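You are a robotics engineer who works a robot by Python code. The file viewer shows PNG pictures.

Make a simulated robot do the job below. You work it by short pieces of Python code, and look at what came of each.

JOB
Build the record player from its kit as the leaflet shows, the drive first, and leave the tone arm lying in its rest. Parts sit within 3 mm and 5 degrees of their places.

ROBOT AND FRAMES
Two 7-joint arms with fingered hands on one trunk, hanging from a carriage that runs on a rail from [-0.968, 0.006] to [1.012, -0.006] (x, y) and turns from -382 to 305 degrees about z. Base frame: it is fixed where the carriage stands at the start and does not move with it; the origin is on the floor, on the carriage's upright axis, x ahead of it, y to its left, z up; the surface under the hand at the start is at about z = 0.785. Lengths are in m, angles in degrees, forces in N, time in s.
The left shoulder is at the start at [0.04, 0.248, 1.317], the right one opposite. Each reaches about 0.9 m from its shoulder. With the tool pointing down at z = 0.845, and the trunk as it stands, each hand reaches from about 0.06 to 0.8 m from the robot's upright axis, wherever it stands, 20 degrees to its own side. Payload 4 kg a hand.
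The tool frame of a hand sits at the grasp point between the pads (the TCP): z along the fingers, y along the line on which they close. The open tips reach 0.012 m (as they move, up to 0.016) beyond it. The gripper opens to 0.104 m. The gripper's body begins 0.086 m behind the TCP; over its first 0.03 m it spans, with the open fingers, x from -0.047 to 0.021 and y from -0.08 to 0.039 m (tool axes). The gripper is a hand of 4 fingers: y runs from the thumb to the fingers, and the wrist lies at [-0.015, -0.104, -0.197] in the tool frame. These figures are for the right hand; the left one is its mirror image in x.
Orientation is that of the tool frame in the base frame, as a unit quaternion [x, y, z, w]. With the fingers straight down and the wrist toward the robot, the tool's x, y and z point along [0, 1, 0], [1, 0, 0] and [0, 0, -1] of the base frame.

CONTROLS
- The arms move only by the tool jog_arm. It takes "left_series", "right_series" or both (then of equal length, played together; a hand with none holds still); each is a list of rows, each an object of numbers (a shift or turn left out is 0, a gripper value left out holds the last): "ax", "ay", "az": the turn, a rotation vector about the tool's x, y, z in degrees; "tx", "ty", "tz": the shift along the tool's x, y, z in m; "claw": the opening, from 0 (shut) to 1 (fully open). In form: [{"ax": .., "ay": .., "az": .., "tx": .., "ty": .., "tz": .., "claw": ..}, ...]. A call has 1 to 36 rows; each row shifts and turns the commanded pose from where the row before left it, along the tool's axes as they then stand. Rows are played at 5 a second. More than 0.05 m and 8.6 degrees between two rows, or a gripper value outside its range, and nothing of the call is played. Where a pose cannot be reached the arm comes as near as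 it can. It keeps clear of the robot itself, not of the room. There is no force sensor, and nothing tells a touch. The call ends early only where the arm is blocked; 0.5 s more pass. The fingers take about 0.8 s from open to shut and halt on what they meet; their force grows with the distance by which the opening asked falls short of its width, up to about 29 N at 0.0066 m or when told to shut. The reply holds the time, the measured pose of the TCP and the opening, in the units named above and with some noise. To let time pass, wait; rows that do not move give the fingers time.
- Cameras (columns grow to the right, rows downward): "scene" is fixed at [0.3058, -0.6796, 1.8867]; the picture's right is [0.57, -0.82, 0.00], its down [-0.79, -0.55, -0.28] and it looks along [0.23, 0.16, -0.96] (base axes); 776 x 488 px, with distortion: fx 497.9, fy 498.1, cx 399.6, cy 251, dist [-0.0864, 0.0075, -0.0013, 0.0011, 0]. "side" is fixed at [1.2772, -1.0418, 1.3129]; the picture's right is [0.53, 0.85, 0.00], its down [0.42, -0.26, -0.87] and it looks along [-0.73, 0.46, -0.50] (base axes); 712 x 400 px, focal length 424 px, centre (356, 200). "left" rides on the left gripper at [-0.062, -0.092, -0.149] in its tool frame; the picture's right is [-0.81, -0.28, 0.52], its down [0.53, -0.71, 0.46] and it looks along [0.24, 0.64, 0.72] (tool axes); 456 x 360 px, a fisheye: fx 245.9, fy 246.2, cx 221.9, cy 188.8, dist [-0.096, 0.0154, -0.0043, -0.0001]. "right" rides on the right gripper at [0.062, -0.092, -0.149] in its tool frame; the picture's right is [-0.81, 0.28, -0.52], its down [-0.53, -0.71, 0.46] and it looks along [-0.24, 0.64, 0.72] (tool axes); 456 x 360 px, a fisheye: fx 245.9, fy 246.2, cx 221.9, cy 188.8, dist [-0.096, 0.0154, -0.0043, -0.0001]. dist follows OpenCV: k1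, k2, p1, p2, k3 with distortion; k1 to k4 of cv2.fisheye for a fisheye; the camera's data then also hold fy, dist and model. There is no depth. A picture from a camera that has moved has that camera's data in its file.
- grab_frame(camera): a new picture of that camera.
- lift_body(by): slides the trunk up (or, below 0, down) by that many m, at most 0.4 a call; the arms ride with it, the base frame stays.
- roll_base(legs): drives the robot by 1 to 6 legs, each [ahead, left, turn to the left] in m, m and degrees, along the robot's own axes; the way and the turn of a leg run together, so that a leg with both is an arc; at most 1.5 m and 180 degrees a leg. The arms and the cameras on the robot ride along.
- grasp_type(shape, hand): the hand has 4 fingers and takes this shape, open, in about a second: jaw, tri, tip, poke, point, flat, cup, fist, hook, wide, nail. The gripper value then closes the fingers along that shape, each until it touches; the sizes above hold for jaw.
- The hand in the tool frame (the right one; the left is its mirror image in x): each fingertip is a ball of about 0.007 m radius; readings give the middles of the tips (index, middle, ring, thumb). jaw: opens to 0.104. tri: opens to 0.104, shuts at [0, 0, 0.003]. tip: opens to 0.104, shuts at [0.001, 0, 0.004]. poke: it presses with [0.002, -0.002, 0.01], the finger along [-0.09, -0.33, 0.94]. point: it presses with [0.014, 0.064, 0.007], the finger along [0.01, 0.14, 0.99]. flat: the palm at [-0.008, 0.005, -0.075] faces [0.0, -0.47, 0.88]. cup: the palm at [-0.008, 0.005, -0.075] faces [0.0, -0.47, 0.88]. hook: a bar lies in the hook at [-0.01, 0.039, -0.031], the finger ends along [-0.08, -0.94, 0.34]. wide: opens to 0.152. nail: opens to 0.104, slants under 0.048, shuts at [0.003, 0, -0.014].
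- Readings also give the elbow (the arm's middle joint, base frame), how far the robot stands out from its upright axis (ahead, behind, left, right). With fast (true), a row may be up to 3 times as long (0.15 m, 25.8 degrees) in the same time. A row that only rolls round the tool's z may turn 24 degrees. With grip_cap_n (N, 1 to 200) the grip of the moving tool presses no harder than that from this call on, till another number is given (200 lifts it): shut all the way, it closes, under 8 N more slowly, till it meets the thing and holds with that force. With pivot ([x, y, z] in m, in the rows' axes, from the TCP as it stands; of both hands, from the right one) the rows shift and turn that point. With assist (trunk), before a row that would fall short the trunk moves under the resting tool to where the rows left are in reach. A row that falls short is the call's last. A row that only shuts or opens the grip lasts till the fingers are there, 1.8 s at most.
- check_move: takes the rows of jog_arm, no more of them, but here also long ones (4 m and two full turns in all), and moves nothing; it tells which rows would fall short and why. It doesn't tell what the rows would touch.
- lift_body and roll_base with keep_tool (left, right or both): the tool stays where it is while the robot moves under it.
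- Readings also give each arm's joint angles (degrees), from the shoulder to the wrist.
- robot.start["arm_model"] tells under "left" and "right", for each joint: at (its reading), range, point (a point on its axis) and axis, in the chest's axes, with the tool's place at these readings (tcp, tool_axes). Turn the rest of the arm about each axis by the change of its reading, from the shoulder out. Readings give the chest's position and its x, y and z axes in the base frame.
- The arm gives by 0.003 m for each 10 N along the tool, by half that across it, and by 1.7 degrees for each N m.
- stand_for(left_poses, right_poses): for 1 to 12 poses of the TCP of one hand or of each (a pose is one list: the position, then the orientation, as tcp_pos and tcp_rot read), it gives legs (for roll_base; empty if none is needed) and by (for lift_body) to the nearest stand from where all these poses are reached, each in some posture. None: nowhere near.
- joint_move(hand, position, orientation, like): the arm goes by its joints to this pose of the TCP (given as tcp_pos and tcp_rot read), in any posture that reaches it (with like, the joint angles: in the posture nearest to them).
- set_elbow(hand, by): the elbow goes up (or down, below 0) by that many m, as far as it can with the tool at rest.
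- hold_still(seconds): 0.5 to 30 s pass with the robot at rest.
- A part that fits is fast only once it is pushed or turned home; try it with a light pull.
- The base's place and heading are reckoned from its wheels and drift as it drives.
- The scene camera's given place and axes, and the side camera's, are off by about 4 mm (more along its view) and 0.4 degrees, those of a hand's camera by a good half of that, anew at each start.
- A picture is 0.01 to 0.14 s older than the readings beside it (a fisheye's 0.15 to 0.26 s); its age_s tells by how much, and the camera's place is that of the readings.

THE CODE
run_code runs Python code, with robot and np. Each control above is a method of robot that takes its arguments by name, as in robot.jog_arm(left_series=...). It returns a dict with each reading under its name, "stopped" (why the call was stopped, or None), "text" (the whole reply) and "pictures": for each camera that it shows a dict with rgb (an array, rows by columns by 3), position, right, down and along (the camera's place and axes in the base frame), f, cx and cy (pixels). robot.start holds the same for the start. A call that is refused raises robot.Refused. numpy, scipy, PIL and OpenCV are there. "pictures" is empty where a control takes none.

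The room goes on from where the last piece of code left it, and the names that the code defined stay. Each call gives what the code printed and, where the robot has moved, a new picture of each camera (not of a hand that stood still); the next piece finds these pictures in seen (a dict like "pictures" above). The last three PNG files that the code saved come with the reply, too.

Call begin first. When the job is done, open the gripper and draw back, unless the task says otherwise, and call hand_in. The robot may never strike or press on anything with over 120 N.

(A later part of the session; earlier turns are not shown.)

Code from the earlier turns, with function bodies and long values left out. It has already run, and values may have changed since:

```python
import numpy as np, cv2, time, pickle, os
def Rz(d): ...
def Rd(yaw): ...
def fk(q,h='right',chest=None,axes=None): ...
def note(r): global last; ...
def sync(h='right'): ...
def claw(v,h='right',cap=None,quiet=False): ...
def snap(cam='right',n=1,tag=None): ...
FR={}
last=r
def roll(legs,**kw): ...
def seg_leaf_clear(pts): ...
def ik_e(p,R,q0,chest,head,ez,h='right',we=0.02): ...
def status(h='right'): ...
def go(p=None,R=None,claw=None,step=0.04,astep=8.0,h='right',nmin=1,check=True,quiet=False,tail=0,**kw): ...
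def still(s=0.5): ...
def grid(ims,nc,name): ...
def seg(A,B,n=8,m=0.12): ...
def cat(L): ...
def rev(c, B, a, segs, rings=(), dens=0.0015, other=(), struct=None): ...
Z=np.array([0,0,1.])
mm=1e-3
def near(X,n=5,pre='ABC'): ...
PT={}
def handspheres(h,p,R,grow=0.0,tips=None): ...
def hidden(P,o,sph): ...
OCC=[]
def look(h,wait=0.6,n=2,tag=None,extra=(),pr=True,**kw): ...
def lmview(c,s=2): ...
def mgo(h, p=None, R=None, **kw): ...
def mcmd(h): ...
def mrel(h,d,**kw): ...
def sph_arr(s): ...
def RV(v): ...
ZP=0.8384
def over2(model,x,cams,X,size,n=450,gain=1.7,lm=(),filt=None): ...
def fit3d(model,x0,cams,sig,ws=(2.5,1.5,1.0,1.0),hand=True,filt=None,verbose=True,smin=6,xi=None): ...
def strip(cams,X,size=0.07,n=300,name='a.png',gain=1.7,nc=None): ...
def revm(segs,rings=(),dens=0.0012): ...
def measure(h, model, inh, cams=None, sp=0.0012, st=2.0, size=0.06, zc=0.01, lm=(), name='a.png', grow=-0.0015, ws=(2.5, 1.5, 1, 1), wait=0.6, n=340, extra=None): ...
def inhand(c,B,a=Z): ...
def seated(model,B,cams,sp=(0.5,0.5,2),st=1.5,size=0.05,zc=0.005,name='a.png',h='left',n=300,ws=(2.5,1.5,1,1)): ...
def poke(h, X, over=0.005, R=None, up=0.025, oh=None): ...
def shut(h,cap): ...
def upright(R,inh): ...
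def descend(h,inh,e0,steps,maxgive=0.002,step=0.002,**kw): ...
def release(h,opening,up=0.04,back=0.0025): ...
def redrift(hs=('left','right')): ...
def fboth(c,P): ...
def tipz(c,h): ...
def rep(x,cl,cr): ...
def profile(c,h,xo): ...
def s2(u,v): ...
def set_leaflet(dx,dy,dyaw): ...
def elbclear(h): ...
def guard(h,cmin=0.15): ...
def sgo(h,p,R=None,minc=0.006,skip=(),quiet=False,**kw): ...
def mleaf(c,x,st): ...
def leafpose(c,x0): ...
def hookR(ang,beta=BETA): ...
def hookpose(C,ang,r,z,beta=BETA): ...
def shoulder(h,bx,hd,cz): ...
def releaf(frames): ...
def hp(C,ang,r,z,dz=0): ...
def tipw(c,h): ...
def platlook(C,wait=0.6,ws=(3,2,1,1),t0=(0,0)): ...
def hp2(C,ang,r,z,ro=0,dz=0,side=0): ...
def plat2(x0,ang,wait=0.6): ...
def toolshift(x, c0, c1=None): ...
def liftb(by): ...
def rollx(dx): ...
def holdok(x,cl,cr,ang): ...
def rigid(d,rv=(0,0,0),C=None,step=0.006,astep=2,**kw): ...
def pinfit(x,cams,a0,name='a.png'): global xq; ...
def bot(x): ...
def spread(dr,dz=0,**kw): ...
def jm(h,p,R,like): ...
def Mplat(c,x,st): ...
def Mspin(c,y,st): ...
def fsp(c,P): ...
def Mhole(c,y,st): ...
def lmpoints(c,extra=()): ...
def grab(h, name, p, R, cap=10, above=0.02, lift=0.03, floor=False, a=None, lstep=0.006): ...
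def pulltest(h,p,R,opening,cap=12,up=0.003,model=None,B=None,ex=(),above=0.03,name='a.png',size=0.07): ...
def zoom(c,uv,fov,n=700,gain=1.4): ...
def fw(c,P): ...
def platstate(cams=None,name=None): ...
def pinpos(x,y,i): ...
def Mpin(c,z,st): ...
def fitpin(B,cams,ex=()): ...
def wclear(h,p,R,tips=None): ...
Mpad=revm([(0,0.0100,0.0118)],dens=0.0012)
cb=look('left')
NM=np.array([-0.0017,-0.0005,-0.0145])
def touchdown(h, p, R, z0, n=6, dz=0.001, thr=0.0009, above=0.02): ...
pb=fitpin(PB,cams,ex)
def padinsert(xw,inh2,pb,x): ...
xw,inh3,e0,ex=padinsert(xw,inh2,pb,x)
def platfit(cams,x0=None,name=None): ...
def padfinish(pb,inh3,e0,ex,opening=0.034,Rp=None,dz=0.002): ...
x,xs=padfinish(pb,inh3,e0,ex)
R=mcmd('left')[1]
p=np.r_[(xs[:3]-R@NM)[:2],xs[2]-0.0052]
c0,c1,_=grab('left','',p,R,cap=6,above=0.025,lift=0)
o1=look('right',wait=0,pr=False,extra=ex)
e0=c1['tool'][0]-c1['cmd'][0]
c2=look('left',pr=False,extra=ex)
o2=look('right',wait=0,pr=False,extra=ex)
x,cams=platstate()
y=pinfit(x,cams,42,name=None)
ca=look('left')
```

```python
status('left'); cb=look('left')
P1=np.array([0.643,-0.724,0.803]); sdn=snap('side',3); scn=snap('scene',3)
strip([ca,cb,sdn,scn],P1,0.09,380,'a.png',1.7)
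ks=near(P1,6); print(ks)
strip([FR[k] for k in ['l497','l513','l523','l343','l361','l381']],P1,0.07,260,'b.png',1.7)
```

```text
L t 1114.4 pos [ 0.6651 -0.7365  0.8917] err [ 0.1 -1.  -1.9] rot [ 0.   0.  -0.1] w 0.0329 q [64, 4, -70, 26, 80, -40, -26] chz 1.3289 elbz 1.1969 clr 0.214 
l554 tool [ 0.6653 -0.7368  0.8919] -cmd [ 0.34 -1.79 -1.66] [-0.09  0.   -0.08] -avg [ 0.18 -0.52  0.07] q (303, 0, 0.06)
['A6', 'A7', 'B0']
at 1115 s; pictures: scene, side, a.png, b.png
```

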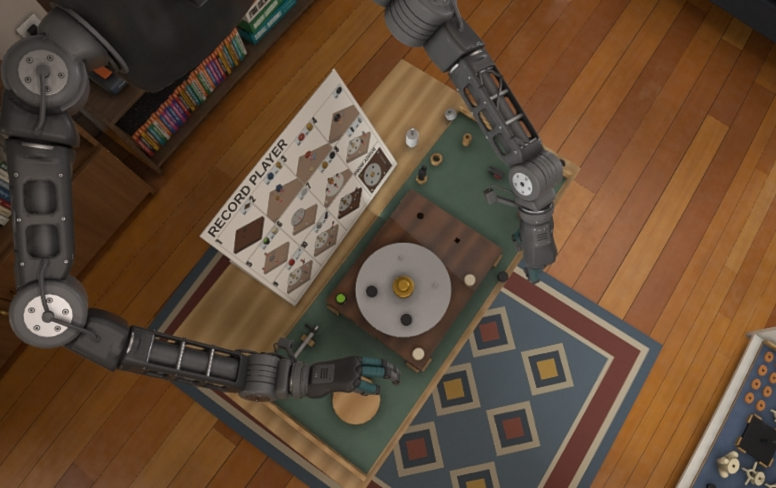

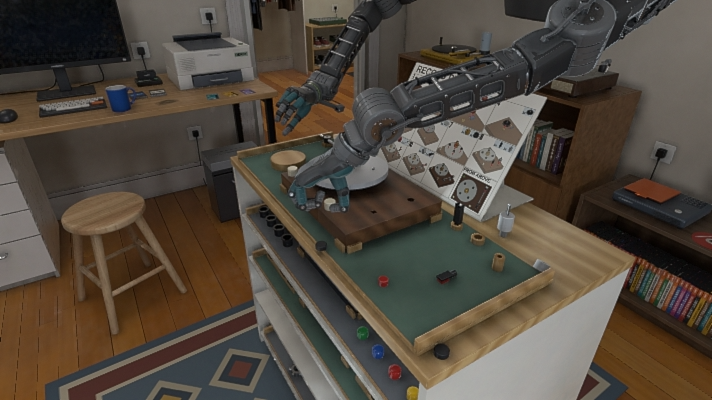

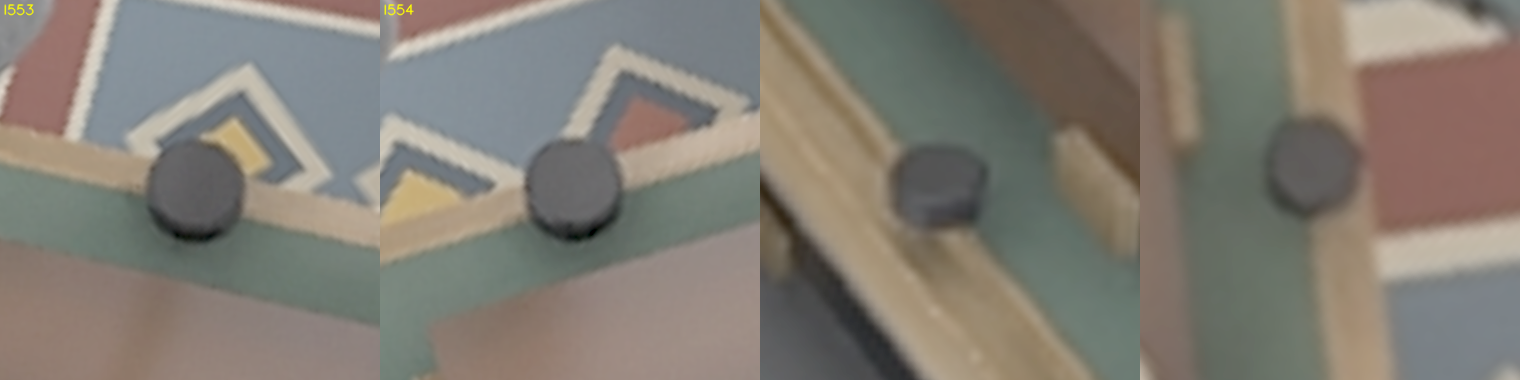

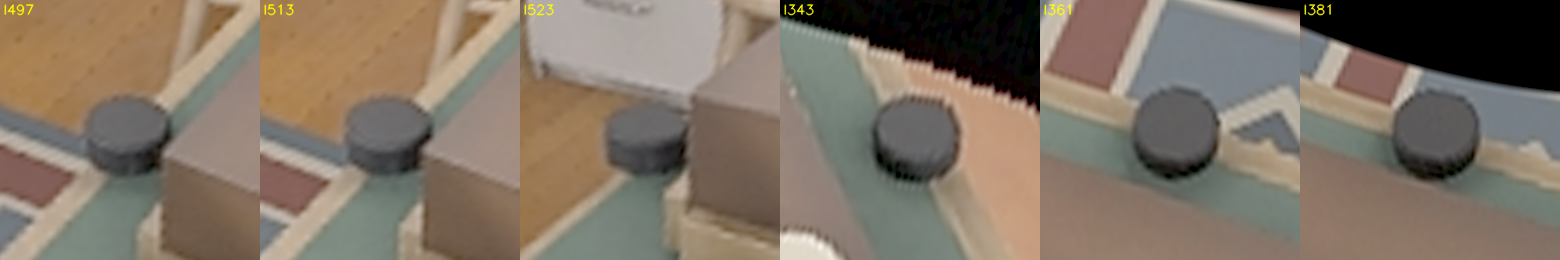

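```python
cs=[ca,cb,FR['l497'],FR['l513'],FR['l361'],FR['l343']]
Mpad0=revm([(0,0.0092,0.0117)],dens=0.0012)
def fpl(c,P):
    o=np.asarray(c['position']); d=P-o; t=(ZP-o[2])/d[:,2]; Q=o+t[:,None]*d
    return ~((abs(Q[:,0]-PT['plinth'][0])<0.163)&(abs(Q[:,1]-PT['plinth'][1])<0.128))
x1=fit3d(Mpad0,[0.643,-0.724,0.795,0,0],cs,[2*mm,2*mm,1*mm,2,2],filt=fpl,ws=(4,2.5,1.5,1)); print(x1)
def Medge(c,z,st): return (*cat([seg([0.60,z[0]-0.043*z[1],0.795],[0.628,z[0]-0.015*z[1],0.795],14),seg([0.658,z[0]+0.015*z[1],0.795],[0.72,z[0]+0.077*z[1],0.795],24)]),1)
ze=fit3d(Medge,[-0.724,0],[ca,cb],[3*mm,0.01],ws=(4,2.5,1.5,1)); print(ze)
grid(over2(Mpad0,x1,[ca,cb,FR['l497']],x1[:3]+0.004*Z,0.07,n=260,lm=(lambda c:Medge(c,ze,None),),filt=fpl),6,'a.png')
PAD1=x1[:3].copy()
for hd in(-115,-125,-135):
  for bx in(0.5,0.55,0.6):
    for cz in (1.30,1.33):
        o=[]
        for p_,R_ in((PAD1-0.006*Z,Rd(-180)),(np.array([0.524,-0.612,0.866]),Rd(-135)),(np.array([0.526,-0.52,0.866]),Rd(-135))):
            q,e=ik_e(p_,R_,np.array(last['left_joint angles'],float),np.array([bx,-0.003,cz]),hd,1.2,'left',we=0.005)
            pts=fk(q,'left',np.array([bx,-0.003,cz]),Rz(hd).T)[2]; o.append('%s %.3f %.2f'%(np.round(q).astype(int),e,seg_leaf_clear(pts[1:])))
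        print(hd,bx,cz,*o,sep=' | ')
```

```text
fit n [95, 98, 87, 88, 102, 54] med 0.15
[ 0.6417 -0.7251  0.7951  1.7382  0.9251]
  fit n [32, 38] med 0.12
[-0.7232 -0.0056]
-115 | 0.5 | 1.3 | [  61   37  -96   24  147  -61 -104] 0.000 0.20 | [ 55  62 -83 101  47 -36  35] 0.000 0.22 | [ 46  68 -81 117  30 -42  51] 0.000 0.21
-115 | 0.5 | 1.33 | [  54   29  -66   10  121  -65 -107] 0.008 0.21 | [ 45  59 -74  97  44 -36  32] 0.000 0.23 | [ 35  65 -72 114  27 -41  48] 0.000 0.21
-115 | 0.55 | 1.3 | [  62   34  -98   25  146  -57 -100] 0.000 0.20 | [ 62  55 -91  98  44 -38  42] 0.000 0.23 | [ 59  60 -93 114  28 -45  59] 0.000 0.21
-115 | 0.55 | 1.33 | [  55   25  -67   10  119  -62 -104] 0.007 0.21 | [ 53  53 -83  94  41 -37  39] 0.000 0.24 | [ 48  58 -85 110  25 -44  56] 0.000 0.21
-115 | 0.6 | 1.3 | [  64   27 -104   21  151  -56  -98] 0.000 0.21 | [ 66  48 -95  93  43 -39  47] 0.000 0.25 | [ 65  51 -99 110  29 -47  64] 0.000 0.21
-115 | 0.6 | 1.33 | [  57   21  -68   10  118  -60 -100] 0.010 0.21 | [ 58  46 -88  89  40 -39  44] 0.000 0.26 | [ 56  50 -93 106  25 -46  62] 0.000 0.21
-125 | 0.5 | 1.3 | [  53   59  -89   46  146  -52 -100] 0.000 0.22 | [ 19  74 -49 108  42 -37  37] 0.000 0.22 | [ -4  76 -33 124  25 -42  52] 0.000 0.21
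-125 | 0.5 | 1.33 | [  51   53  -90   36  150  -54 -106] 0.000 0.24 | [ 14  69 -45 105  40 -36  35] 0.000 0.24 | [ -7  70 -31 120  22 -41  48] 0.000 0.21
-125 | 0.55 | 1.3 | [ 51  56 -82  48 136 -50 -93] 0.000 0.22 | [ 42  69 -71 106  39 -39  45] 0.000 0.23 | [ 32  72 -69 122  23 -46  61] 0.000 0.21
-125 | 0.55 | 1.33 | [  52   51  -88   38  145  -51 -100] 0.000 0.24 | [ 31  65 -62 102  36 -38  42] 0.000 0.25 | [ 21  68 -59 118  20 -45  58] 0.000 0.21
-125 | 0.6 | 1.3 | [ 54  52 -84  47 134 -48 -88] 0.000 0.23 | [ 55  62 -84 102  38 -41  52] 0.000 0.24 | [ 52  65 -88 118  23 -49  67] 0.000 0.21
-125 | 0.6 | 1.33 | [ 54  46 -89  38 142 -48 -95] 0.000 0.25 | [ 45  59 -75  99  35 -40  49] 0.000 0.26 | [ 41  62 -79 114  20 -48  64] 0.000 0.21
-135 | 0.5 | 1.3 | [  27   73  -64   56  147  -49 -102] 0.000 0.23 | [  95   92 -136  115   29  -27   62] 0.000 0.25 | [  96   98 -143  129   11  -36   75] 0.000 0.21
-135 | 0.5 | 1.33 | [  24   67  -58   48  143  -51 -104] 0.000 0.25 | [-28  81 -12 111  29 -28  55] 0.000 0.27 | [  91   91 -143  125    1  -35   89] 0.000 0.21
-135 | 0.55 | 1.3 | [ 37  71 -74  58 145 -45 -96] 0.000 0.24 | [ -9  77 -22 113  35 -38  49] 0.000 0.24 | [-29  75 -11 128  18 -45  62] 0.000 0.21
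-135 | 0.55 | 1.33 | [ 31  66 -65  51 141 -47 -98] 0.000 0.25 | [-11  70 -20 109  33 -38  43] 0.000 0.25 | [-26  69 -15 123  16 -44  58] 0.000 0.21
-135 | 0.6 | 1.3 | [ 47  68 -84  59 145 -41 -92] 0.000 0.24 | [ 20  74 -50 110  33 -42  53] 0.000 0.24 | [ 13  75 -51 124  18 -50  68] 0.000 0.21
-135 | 0.6 | 1.33 | [ 39  63 -74  52 141 -43 -94] 0.000 0.26 | [ 14  69 -46 106  30 -41  51] 0.000 0.26 | [  8  71 -49 120  15 -48  67] 0.000 0.21
at 1115 s; pictures: a.png
```

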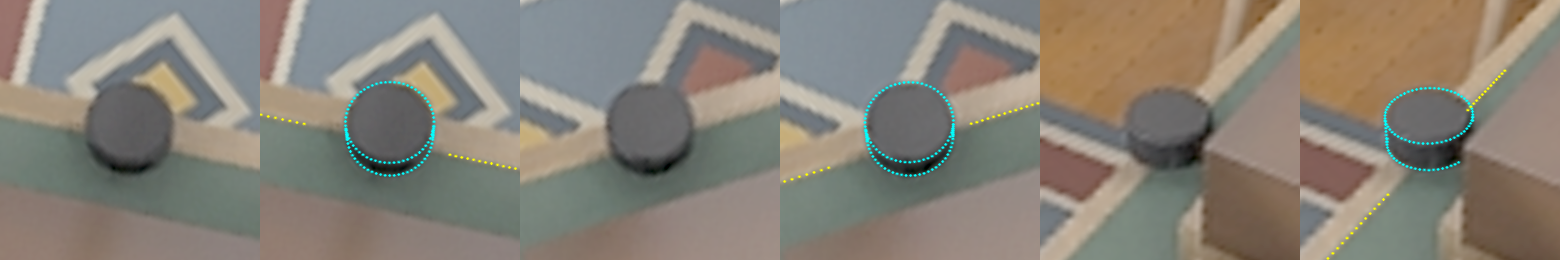

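```python
mgo('left',[0.72,-0.64,0.95],Rd(-115),quiet=True)
liftb(0.24); still(0.5); sync('left'); sync('right')
jm('right',[0.33,-0.50,1.2],Rd(-70),[90,65,-115,112,49,-34,50])
go([0.85,-0.55,1.2],Rd(-115),h='left')
roll([[0.0,0.0,-35.0]]); status('left'); status('right')
```

```text
lift 0.24 chest 1.3274 -> 1.5667 t 1119.9
R t 1125.3 pos [ 0.3303 -0.5009  1.1996] err [ 0.3 -0.9 -0.4] rot [-0.2  0.1 -0.2] w 0.0566 q [86, 70, -114, 116, 45, -37, 50] chz 1.5679 elbz 1.5452 clr 0.368 
L t 1126.5 pos [ 0.8514 -0.5502  1.2032] err [ 1.4 -0.2  3.2] rot [ 0.1 -0.1  0.2] w 0.0329 q [59, 64, -80, 107, 55, -43, 28] chz 1.5679 elbz 1.4867 clr 0.441 
None [0.5992, -0.0015, -90.4] -> [0.5979, -0.0011, -125.5] [0.6016, -0.0031, 1.5679] [[-0.5834, -0.8122, 0.0], [0.8122, -0.5834, 0.0], [0.0, 0.0, 1.0]]
[0.0922, -0.2527, 1.2002] [0.991, -0.136, -0.002, 0.002]
L t 1128.9 pos [ 0.4907 -0.5929  1.2024] err [0. 0. 0.] rot [0. 0. 0.] w 0.0329 q [59, 64, -80, 107, 55, -44, 28] chz 1.5679 elbz 1.4866 clr 0.464 
R t 1128.9 pos [ 0.0922 -0.2527  1.2002] err [0. 0. 0.] rot [0. 0. 0.] w 0.0566 q [86, 70, -114, 116, 45, -37, 50] chz 1.5679 elbz 1.5477 clr 0.377
at 1129 s; pictures: scene, right, left, side
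```

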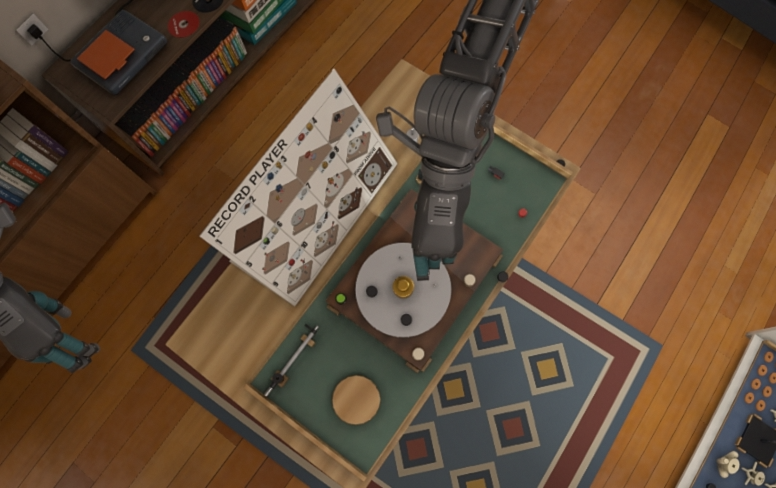

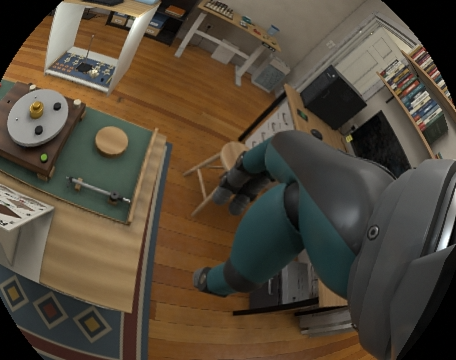

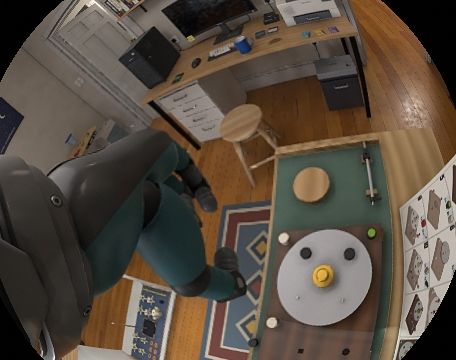

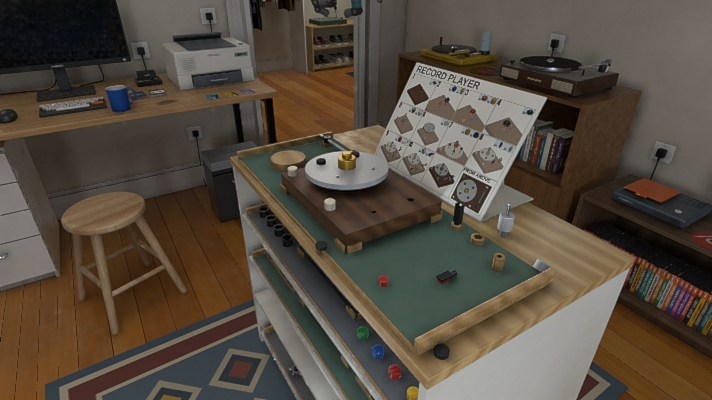

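```python
print(last['right_elbow'],last['stands out'])
go([0.66,-0.70,1.2],Rd(-170),h='left')
liftb(-0.245); still(0.5); sync('left'); sync('right'); status('left')
sgo('left',[0.6417,-0.726,0.90],Rd(-180)); ds=redrift(('left',))
c=look('left'); grid([lmview(c)],1,'a.png')
```

```text
[0.0549, 0.1696, 1.5477] [0.605, 0.094, 0.599, 0.618]
L t 1130.6 pos [ 0.6605 -0.6986  1.1985] err [ 0.5  1.4 -1.5] rot [ 0.1  0.1 -0. ] w 0.0329 q [54, 76, -73, 84, 114, -44, -53] chz 1.5679 elbz 1.511 clr 0.515 
lift -0.245 chest 1.5679 -> 1.3257 t 1134.4
L t 1134.9 pos [ 0.6598 -0.6987  0.9534] err [0. 0. 0.] rot [0. 0. 0.] w 0.0329 q [56, 76, -76, 84, 115, -43, -54] chz 1.3256 elbz 1.2701 clr 0.278 
L t 1135.7 pos [ 0.6416 -0.7276  0.8995] err [-0.1 -1.1 -0.5] rot [0.2 0.2 0.1] w 0.0329 q [54, 62, -73, 63, 120, -52, -74] chz 1.3257 elbz 1.2278 clr 0.268 
l555 tool [ 0.6405 -0.7269  0.8997] -cmd [-1.19 -0.92 -0.3 ] [-0.05  0.08  0.2 ] -avg [-0.29  0.27  0.52] q (382, 8, 0.06)
    [-0.29  0.27  0.52] [ 0.   -0.01  0.03]
l556 tool [ 0.6406 -0.7271  0.8996] -cmd [-1.11 -1.09 -0.37] [-0.04  0.11  0.2 ] -avg [-0.03 -0.08  0.34] q (380, 8, 0.05)
at 1137 s; pictures: scene, right, left, side, a.png
```

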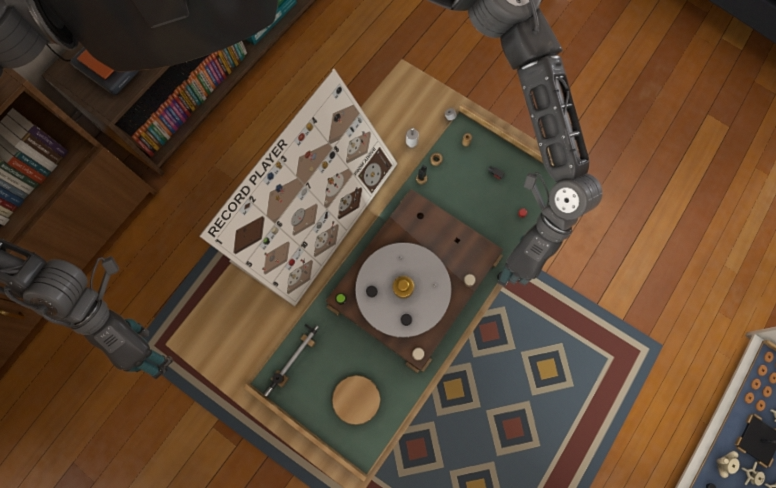

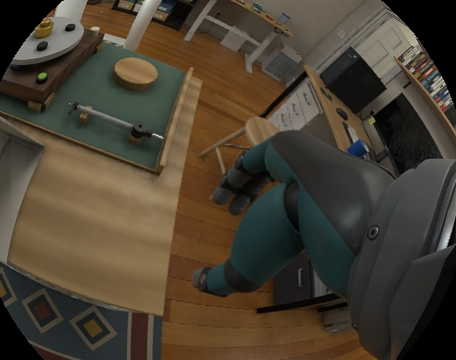

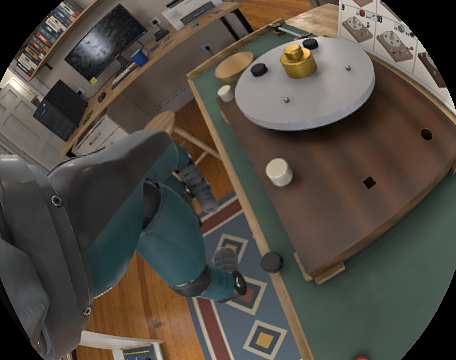

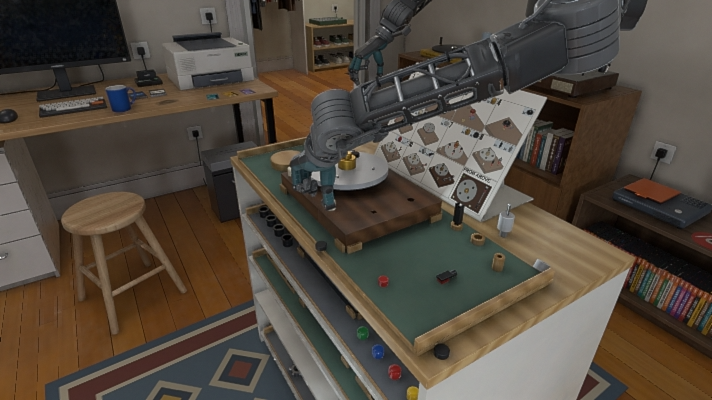

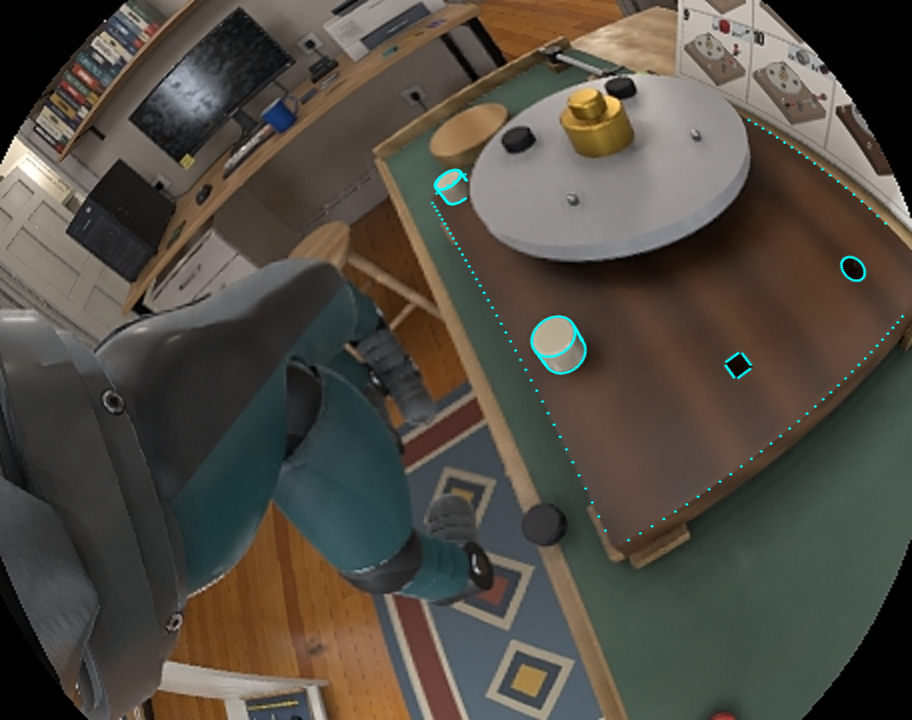

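```python
R=Rd(-180); NM=np.array([-0.002,-0.0009,-0.0145])
p=PAD1-R@NM; mgo('left',np.r_[p[:2],0.85],step=0.015,quiet=True); ca2=look('left')
mgo('left',np.r_[p[:2],0.815],step=0.01,quiet=True); cb2=look('left')
x1=fit3d(Mpad0,x1,[ca2,cb2,ca,cb,FR['l497']],[1*mm,1*mm,0.5*mm,1,1],filt=lambda c,P:fpl(c,P)&fboth(c,P)); print(x1)
grid(over2(Mpad0,x1,[ca2,cb2],x1[:3]+0.004*Z,0.07,n=380,filt=fboth),4,'a.png')
C_,r_=sph_arr(handspheres('left',np.r_[p[:2],0.7888],R)); dd=np.linalg.norm(C_-np.c_[np.clip(C_[:,0],0.364,0.684),np.clip(C_[:,1],-0.691,-0.44),np.minimum(C_[:,2],ZP)],axis=1)-r_; print('plinth clearance',dd.min(),C_[dd.argmin()],r_[dd.argmin()])
```

```text
l557 tool [ 0.6395 -0.729   0.8496] -cmd [-1.26 -1.87 -0.44] [-0.    0.11  0.2 ] -avg [-0.35 -0.44  0.64] q (369, 3, 0.06)
l558 tool [ 0.6403 -0.7285  0.8137] -cmd [-0.47 -1.44 -1.26] [-0.02  0.15  0.22] -avg [-0.41 -0.15  0.45] q (296, 0, 0.07)
  fit n [76, 27, 97, 100, 90] med 0.24
[ 0.6417 -0.7251  0.795   2.0109  1.218 ]
plinth clearance 0.016382576224562222 [ 0.6846 -0.7261  0.8428] 0.019
at 1140 s; pictures: scene, left, side, a.png
```

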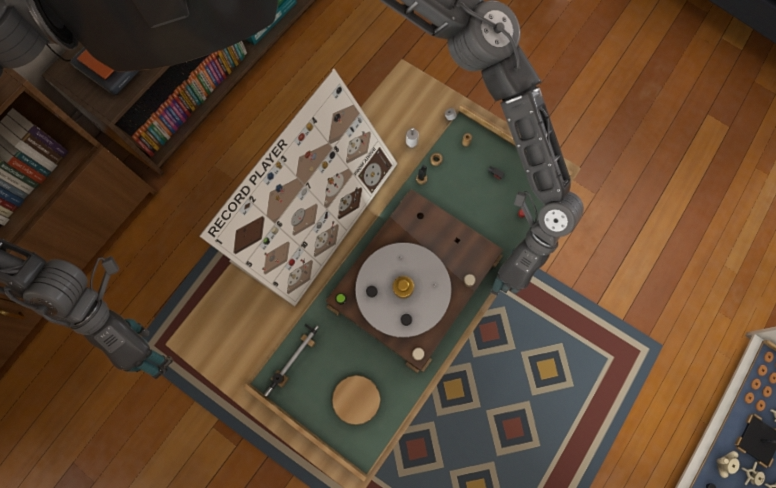

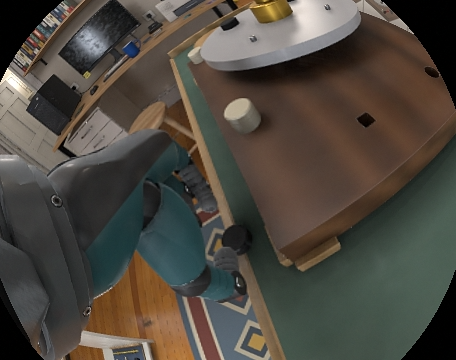

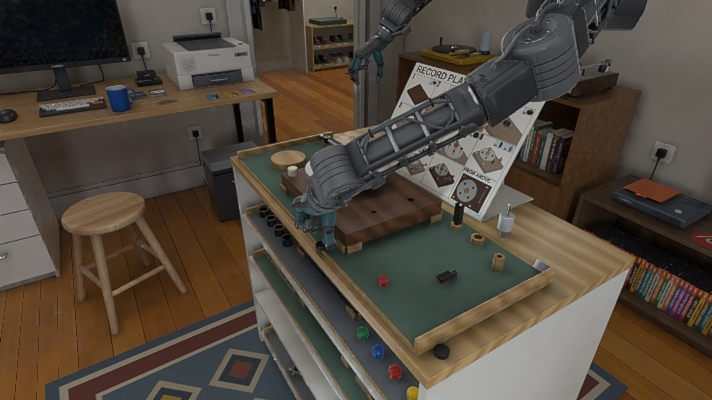

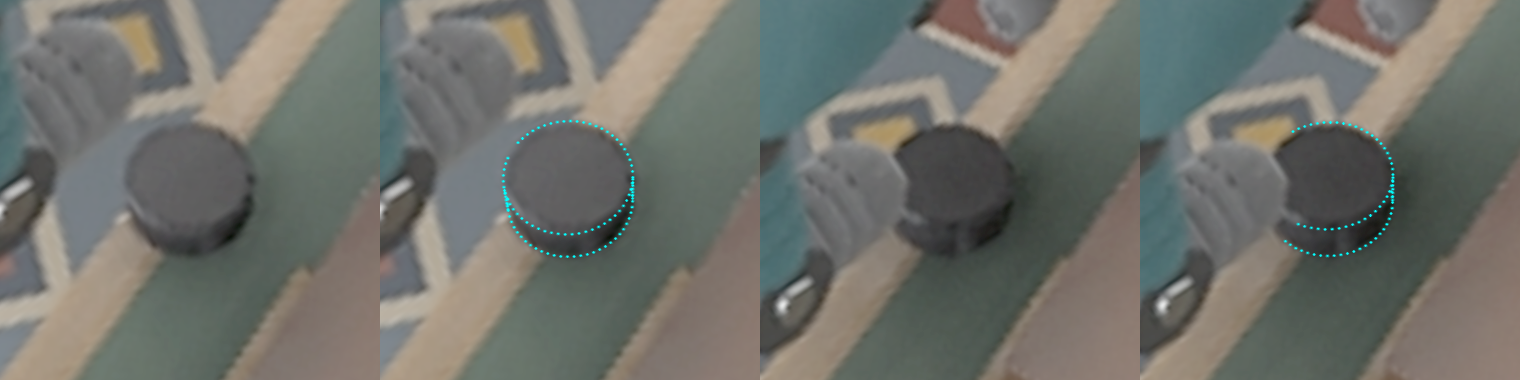

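```python
PAD1=x1[:3].copy(); p=PAD1-R@NM+[0,-0.0003,0]
c0=touchdown('left',p,R,0.7925,n=4,above=0.012,thr=0.0007)
print('pad in tool',(inhand(c0,PAD1)[0]*1e3).round(1))
grid(over2(Mpad0,x1,[c0],x1[:3]+0.004*Z,0.07,n=500,filt=fboth),2,'a.png')
```

```text
l561 servo err [0.35 0.15 0.37] (278, 0, 0.08)
  z 0.7919 give [-0.  0.  0.] xy [0.3 0.2] [-0.001, 0.0242, -0.0132] [-0.002, -0.0256, -0.015]
  z 0.7907 give [-0.2  0.1 -0.1] xy [0.2 0.3] [-0.001, 0.0242, -0.0132] [-0.002, -0.0256, -0.015]
  z 0.7908 give [-0.1  0.1  0.9] xy [0.3 0.2] [-0.001, 0.0242, -0.0132] [-0.002, -0.0256, -0.015]
pad in tool [-2.1 -0.6 -4.2]
at 1147 s; pictures: scene, left, side, a.png
```

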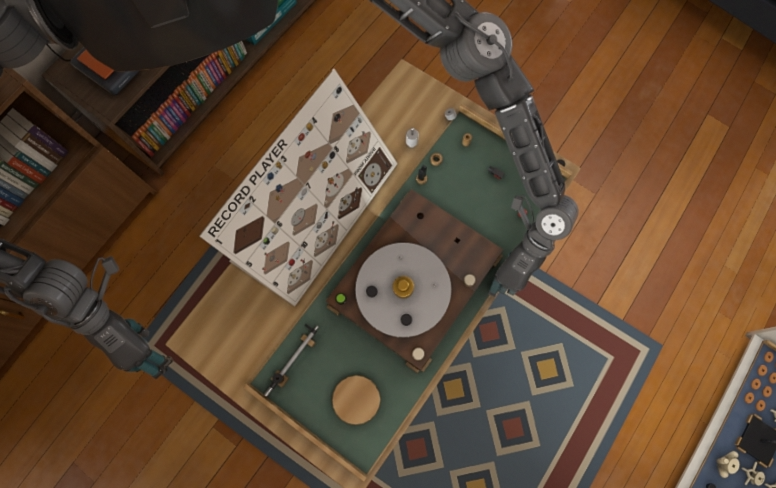

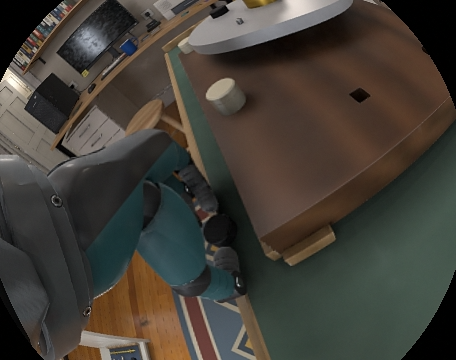

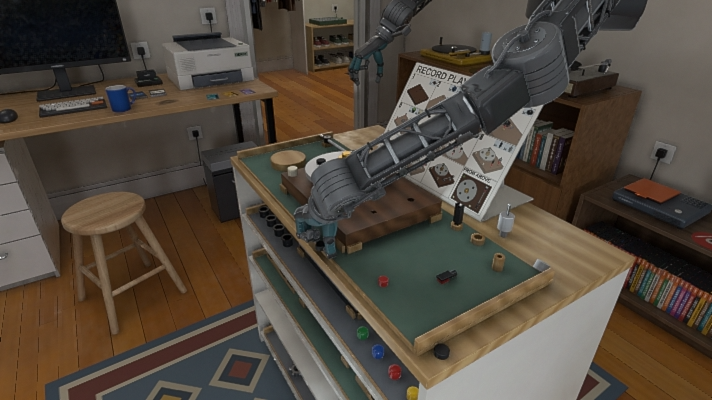

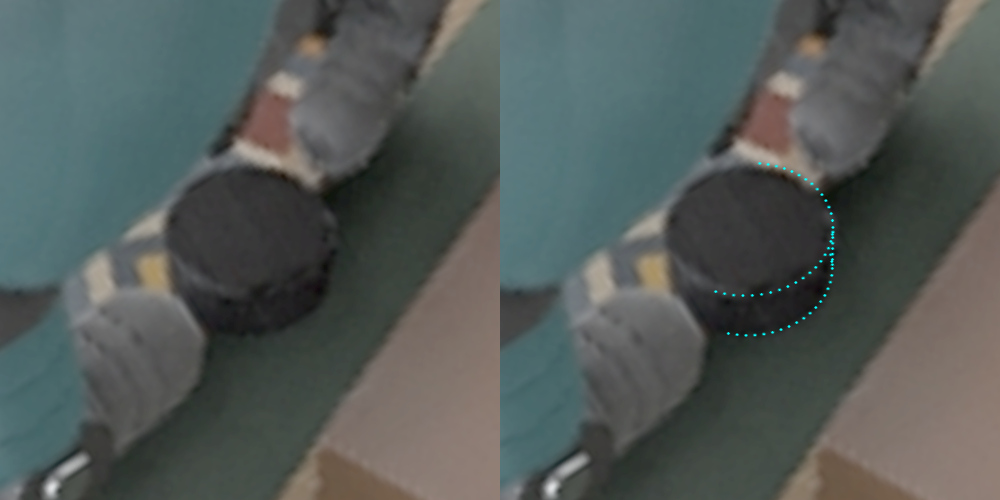

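```python
for i in range(2):
    mrel('left',[0,0,-0.001],step=0.002,quiet=True,check=False); c0=look('left'); print(last['left_fingertips'][0],last['left_fingertips'][3])
    if c0['tool'][0][2]<0.7892: break
print('pad in tool',(inhand(c0,PAD1)[0]*1e3).round(1))
grid(over2(Mpad0,x1,[c0],x1[:3]+0.004*Z,0.07,n=500,filt=fboth),2,'a.png')
```

```text
l565 tool [ 0.641  -0.7279  0.7896] -cmd [ 0.14 -1.54  0.03] [-0.05  0.18  0.22] -avg [-0.13  0.15  0.1 ] q (277, 0, 0.09)
[-0.0028, 0.0245, -0.0127] [-0.002, -0.0256, -0.015]
l566 tool [ 0.6409 -0.728   0.789 ] -cmd [ 0.04 -1.57  0.48] [-0.01  0.16  0.17] -avg [-0.29 -0.27  0.51] q (278, 0, 0.08)
[-0.0022, 0.0244, -0.0137] [-0.002, -0.0256, -0.015]
pad in tool [-2.9 -0.8 -6. ]
at 1150 s; pictures: scene, side, a.png
```

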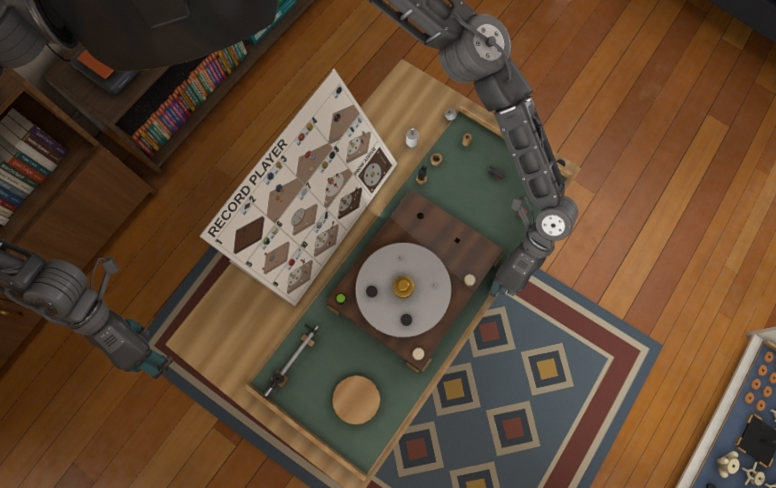

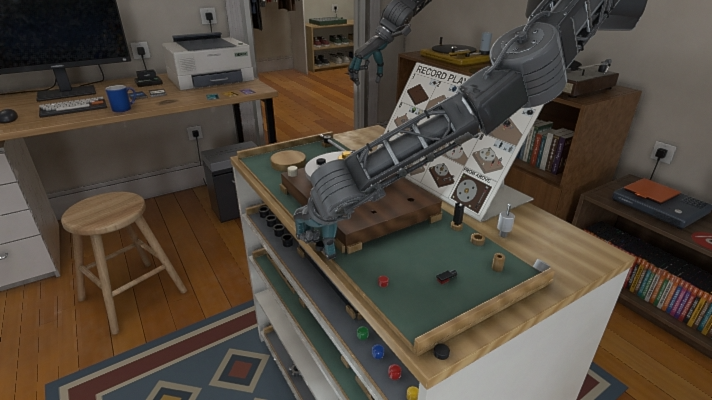

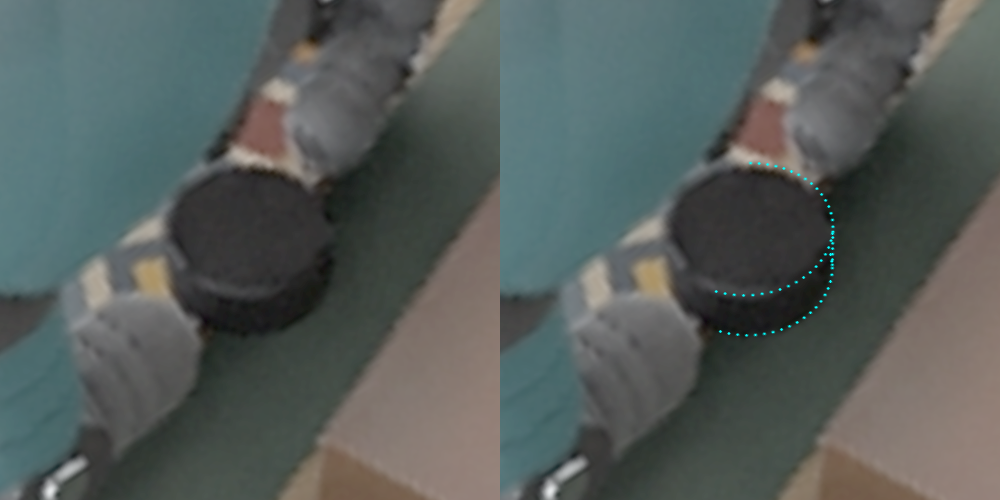

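```python
shut('left',6); c1=look('left',wait=0)
ok=0.015<last['left_width']<0.022
if ok:
    mrel('left',[0,0,0.004],step=0.002,quiet=True); c2=look('left'); print(last['left_width'],last['left_fingertips'])
inh=inhand(c1,PAD1); print(np.round(inh[0]*1e3,1))
xw,inh,cams=measure('left',Mpad,inh,cams=[c2 if ok else c1],size=0.05,zc=0.004,st=3)
strip([c0,c1,c2],lambda c:c['tool'][0]+0.012*Z,0.06,400,'b.png',1.7)
```

```text
shut 0.0179 [[-0.0031, 0.0159, -0.0138], [0.009, -0.0034, -0.0579], [0.0247, -0.0059, -0.0641], [-0.0032, -0.0188, -0.0151]]
l567 tool [ 0.6414 -0.728   0.7888] -cmd [ 0.49 -1.59  0.28] [-0.    0.12  0.19] -avg [-0.53 -0.18  0.63] q (275, 0, 0.09)
l568 tool [ 0.641  -0.7276  0.7925] -cmd [ 0.12 -1.17  0.01] [-0.01  0.14  0.21] -avg [-0.7  -0.24  0.94] q (280, 0, 0.08)
0.0182 [[-0.0027, 0.0164, -0.0132], [0.009, -0.0034, -0.0579], [0.0244, -0.0043, -0.0661], [-0.0032, -0.0188, -0.0151]]
[-2.9 -0.3 -6.2]
  fit n [42] med 0.35
l568 part [ 0.6423 -0.725   0.7974] tilt [1.7 0.5] in hand [-2.6 -1.3 -4.9] tool-cmd [ 0.1 -1.2  0. ] [(280, 0, 0.08)]
at 1153 s; pictures: scene, left, side, a.png, b.png
```

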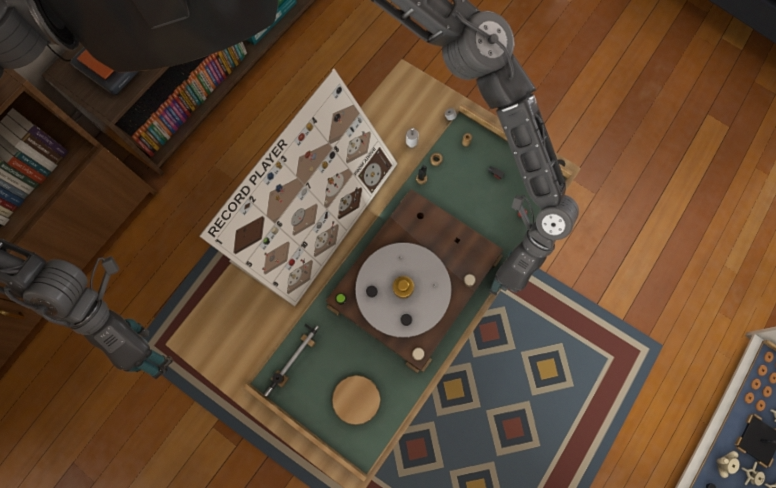

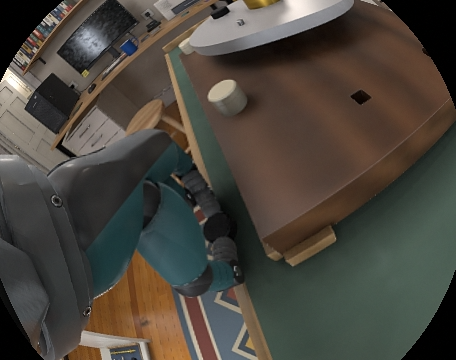

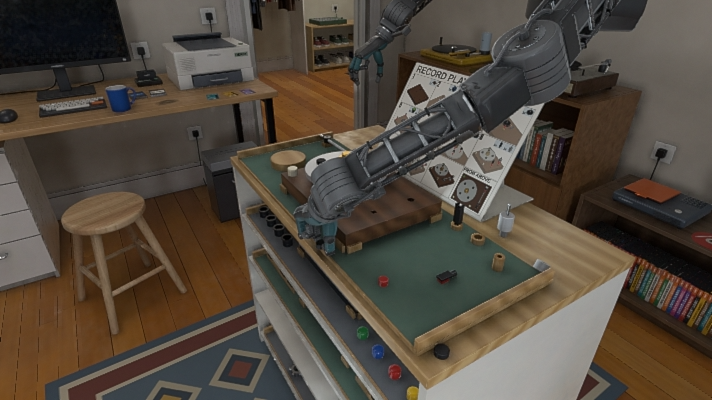

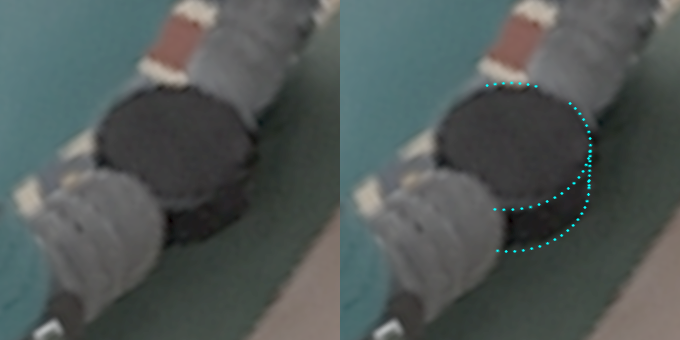

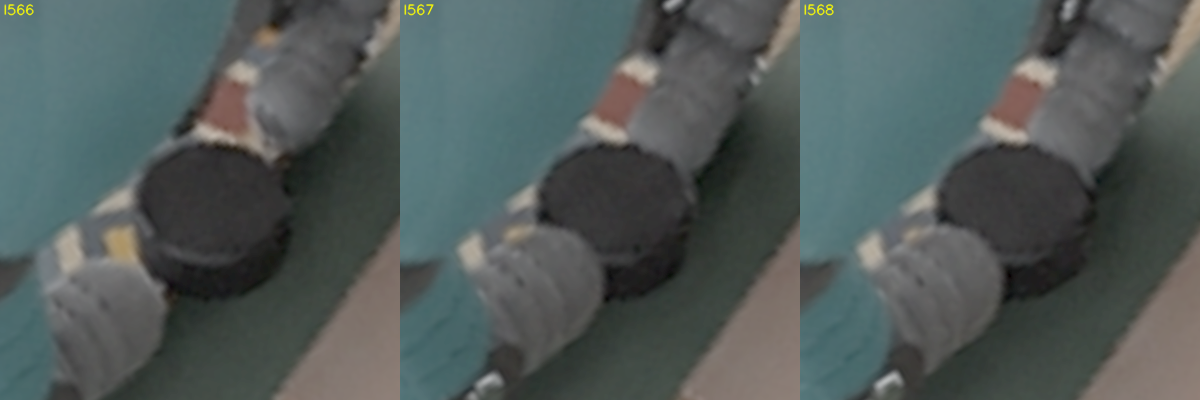

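```python
inh=(np.array([-0.0027,-0.0009,-0.0058]),inh[1])
mrel('left',[0,0,0.03],step=0.005,quiet=True); mgo('left',np.r_[mcmd('left')[0][:2],0.915],step=0.015,quiet=True)
sgo('left',[0.60,-0.64,0.92],Rd(-165),quiet=True); ca=look('left')
R=upright(Rd(-135),inh); PB=pinpos(x,y,3); print(PB,wclear('left',PB-R@inh[0],R))
sgo('left',np.r_[(PB-R@inh[0])[:2],0.92],R,quiet=True); mgo('left',PB+0.032*Z-R@inh[0],step=0.01); 
ex=[(PB+0.036*Z,0.016)]; cb=look('left',extra=ex)
x=platfit([ca,cb],x); y=pinfit(x,[ca,cb],y[1],name='b.png'); PB=pinpos(x,y,3); pb=fitpin(PB,[ca,cb],ex)
xw,inh2,cams=measure('left',Mpad,inh,cams=[cb],size=0.07,zc=-0.01,st=2,sp=0.0006,extra=ex,lm=(lambda c:Mpin(c,pb,None),),n=450)
```

```text
l569 tool [ 0.5983 -0.6424  0.9197] -cmd [-1.73 -2.41 -0.33] [ 0.11 -0.05 -0.33] -avg [ 0.   -0.81 -0.12] q (294, 19, 0.07)
[ 0.5205 -0.614   0.8733] 0.0362
L t 1161.1 pos [ 0.5215 -0.6178  0.8987] err [-0.4 -0.7 -0.8] rot [ 0.1  0.2 -0. ] w 0.0172 q [53, 63, -81, 103, 38, -44, 50] chz 1.3231 elbz 1.224 clr 0.265 
l570 tool [ 0.5214 -0.6176  0.8997] -cmd [-0.5  -0.98  0.12] [ 0.02  0.09 -0.  ] -avg [-0.01 -0.65  0.11] q (183, 0, 0.07)
platter [ 0.4769 -0.5649  0.8709] [-0.41 -1.57]
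  fit n [76, 47] med 0.36
pins r 0.0656 ang 40.15 h 0.0015 rad 0.0022
pin [ 0.5201 -0.6149  0.8726] d [1.01 0.09 0.14]
  fit n [48] med 0.21
l570 part [ 0.5204 -0.6146  0.9048] tilt [0.  0.1] in hand [-2.7 -1.4 -5.2] tool-cmd [-0.5 -1.   0.1] [(183, 0, 0.07)]
at 1162 s; pictures: scene, left, side, b.png, a.png
```

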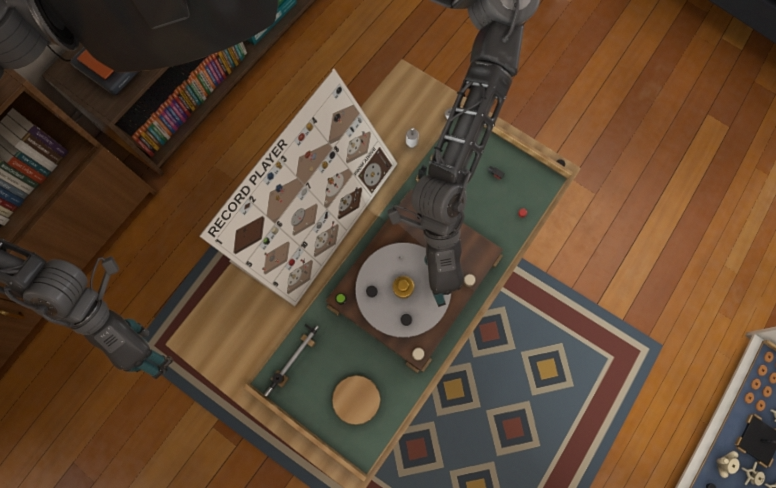

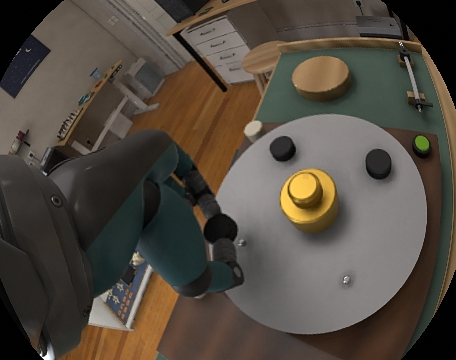

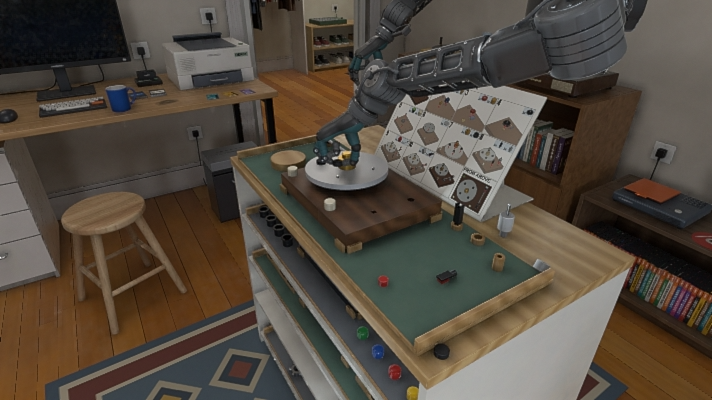

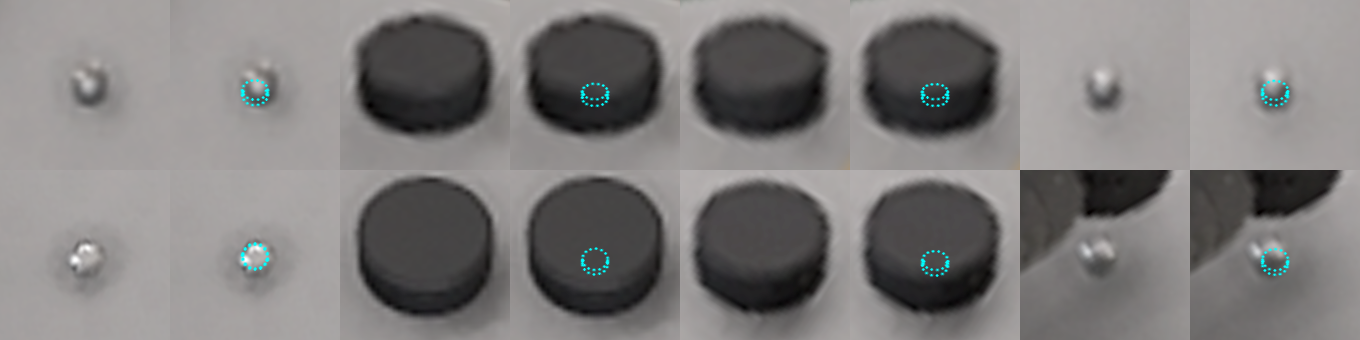

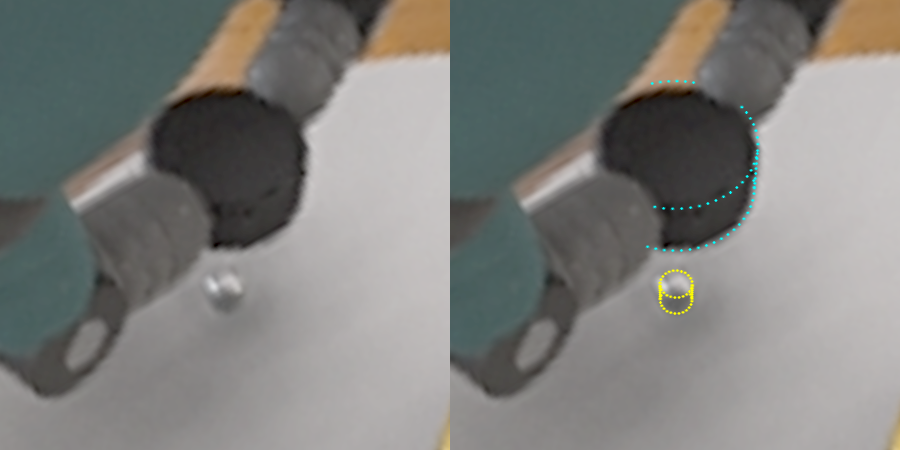

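```python
PADS=[1,2]
def Mall(c,z,st):
    Q=RV([z[3],z[4],0]); n=Q@Z; L_=[];S=[]
    parts=[(z[:3],[(-0.012,0,0.1003)],0.006)]
    for i in range(4):
        a=np.radians(z[5]+90*i); B=z[:3]+Q@(0.066*np.array([np.cos(a),np.sin(a),0]))
        parts.append((B,[(0.0003,0.0097,0.0116)],0.003) if i in PADS else (B,[(0,0.005,0.0027)],0.0009))
    for k,(B,sg,de) in enumerate(parts):
        P,T,s_=rev(c,B,n,sg,dens=de,struct=None if st is None else st[k]); L_.append((P,T)); S.append(s_)
    return (*cat(L_),S)
def allfit(cams,z0,ex=(),name=None,ws=(3,2,1.5,1)):
    f=lambda c,P: fboth(c,P)&~hidden(P,c['position'],list(OCC)+list(ex))
    z=fit3d(Mall,np.r_[0.4782,-0.5648,0.8716,0,0,z0[5]],cams,[0.8*mm,0.8*mm,0.15*mm,2,2,3],filt=f,ws=ws,xi=z0,verbose=False); print('platter',z[:3],z[3:].round(2))
    if name: grid(over2(Mall,z,cams,z[:3],0.22,n=700 if len(cams)<2 else 400,gain=1.2,filt=f),2*len(cams),name)
    return z
def pinat(z,i): return pinpos(z,[0.066,z[5]],i)
z=allfit([ca,cb],np.r_[0.478,-0.5646,0.8716,-0.5,-1.5,40.5],ex,'a.png'); PB=pinat(z,3); print(PB); pb=fitpin(PB,[ca,cb],ex)
print(allfit([ca],z,ex),allfit([cb],z,ex))
grid(over2(Mpin,pb,[ca,cb],pb+0.003*Z,0.025,n=300,lm=(lambda c:Mpin(c,PB,None),)),4,'b.png')
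```

```text
platter [ 0.4773 -0.5648  0.8714] [-0.54 -1.79 40.7 ]
[ 0.5203 -0.6148  0.8732]
pin [ 0.5205 -0.6147  0.8731] d [ 0.22  0.14 -0.1 ]
platter [ 0.4775 -0.5648  0.8715] [-0.58 -1.86 40.88]
platter [ 0.4773 -0.5652  0.8716] [-0.06 -1.86 40.15]
[ 0.4775 -0.5648  0.8715 -0.5832 -1.8582 40.8758] [ 0.4773 -0.5652  0.8716 -0.0649 -1.8583 40.1499]
at 1162 s; pictures: a.png, b.png
```

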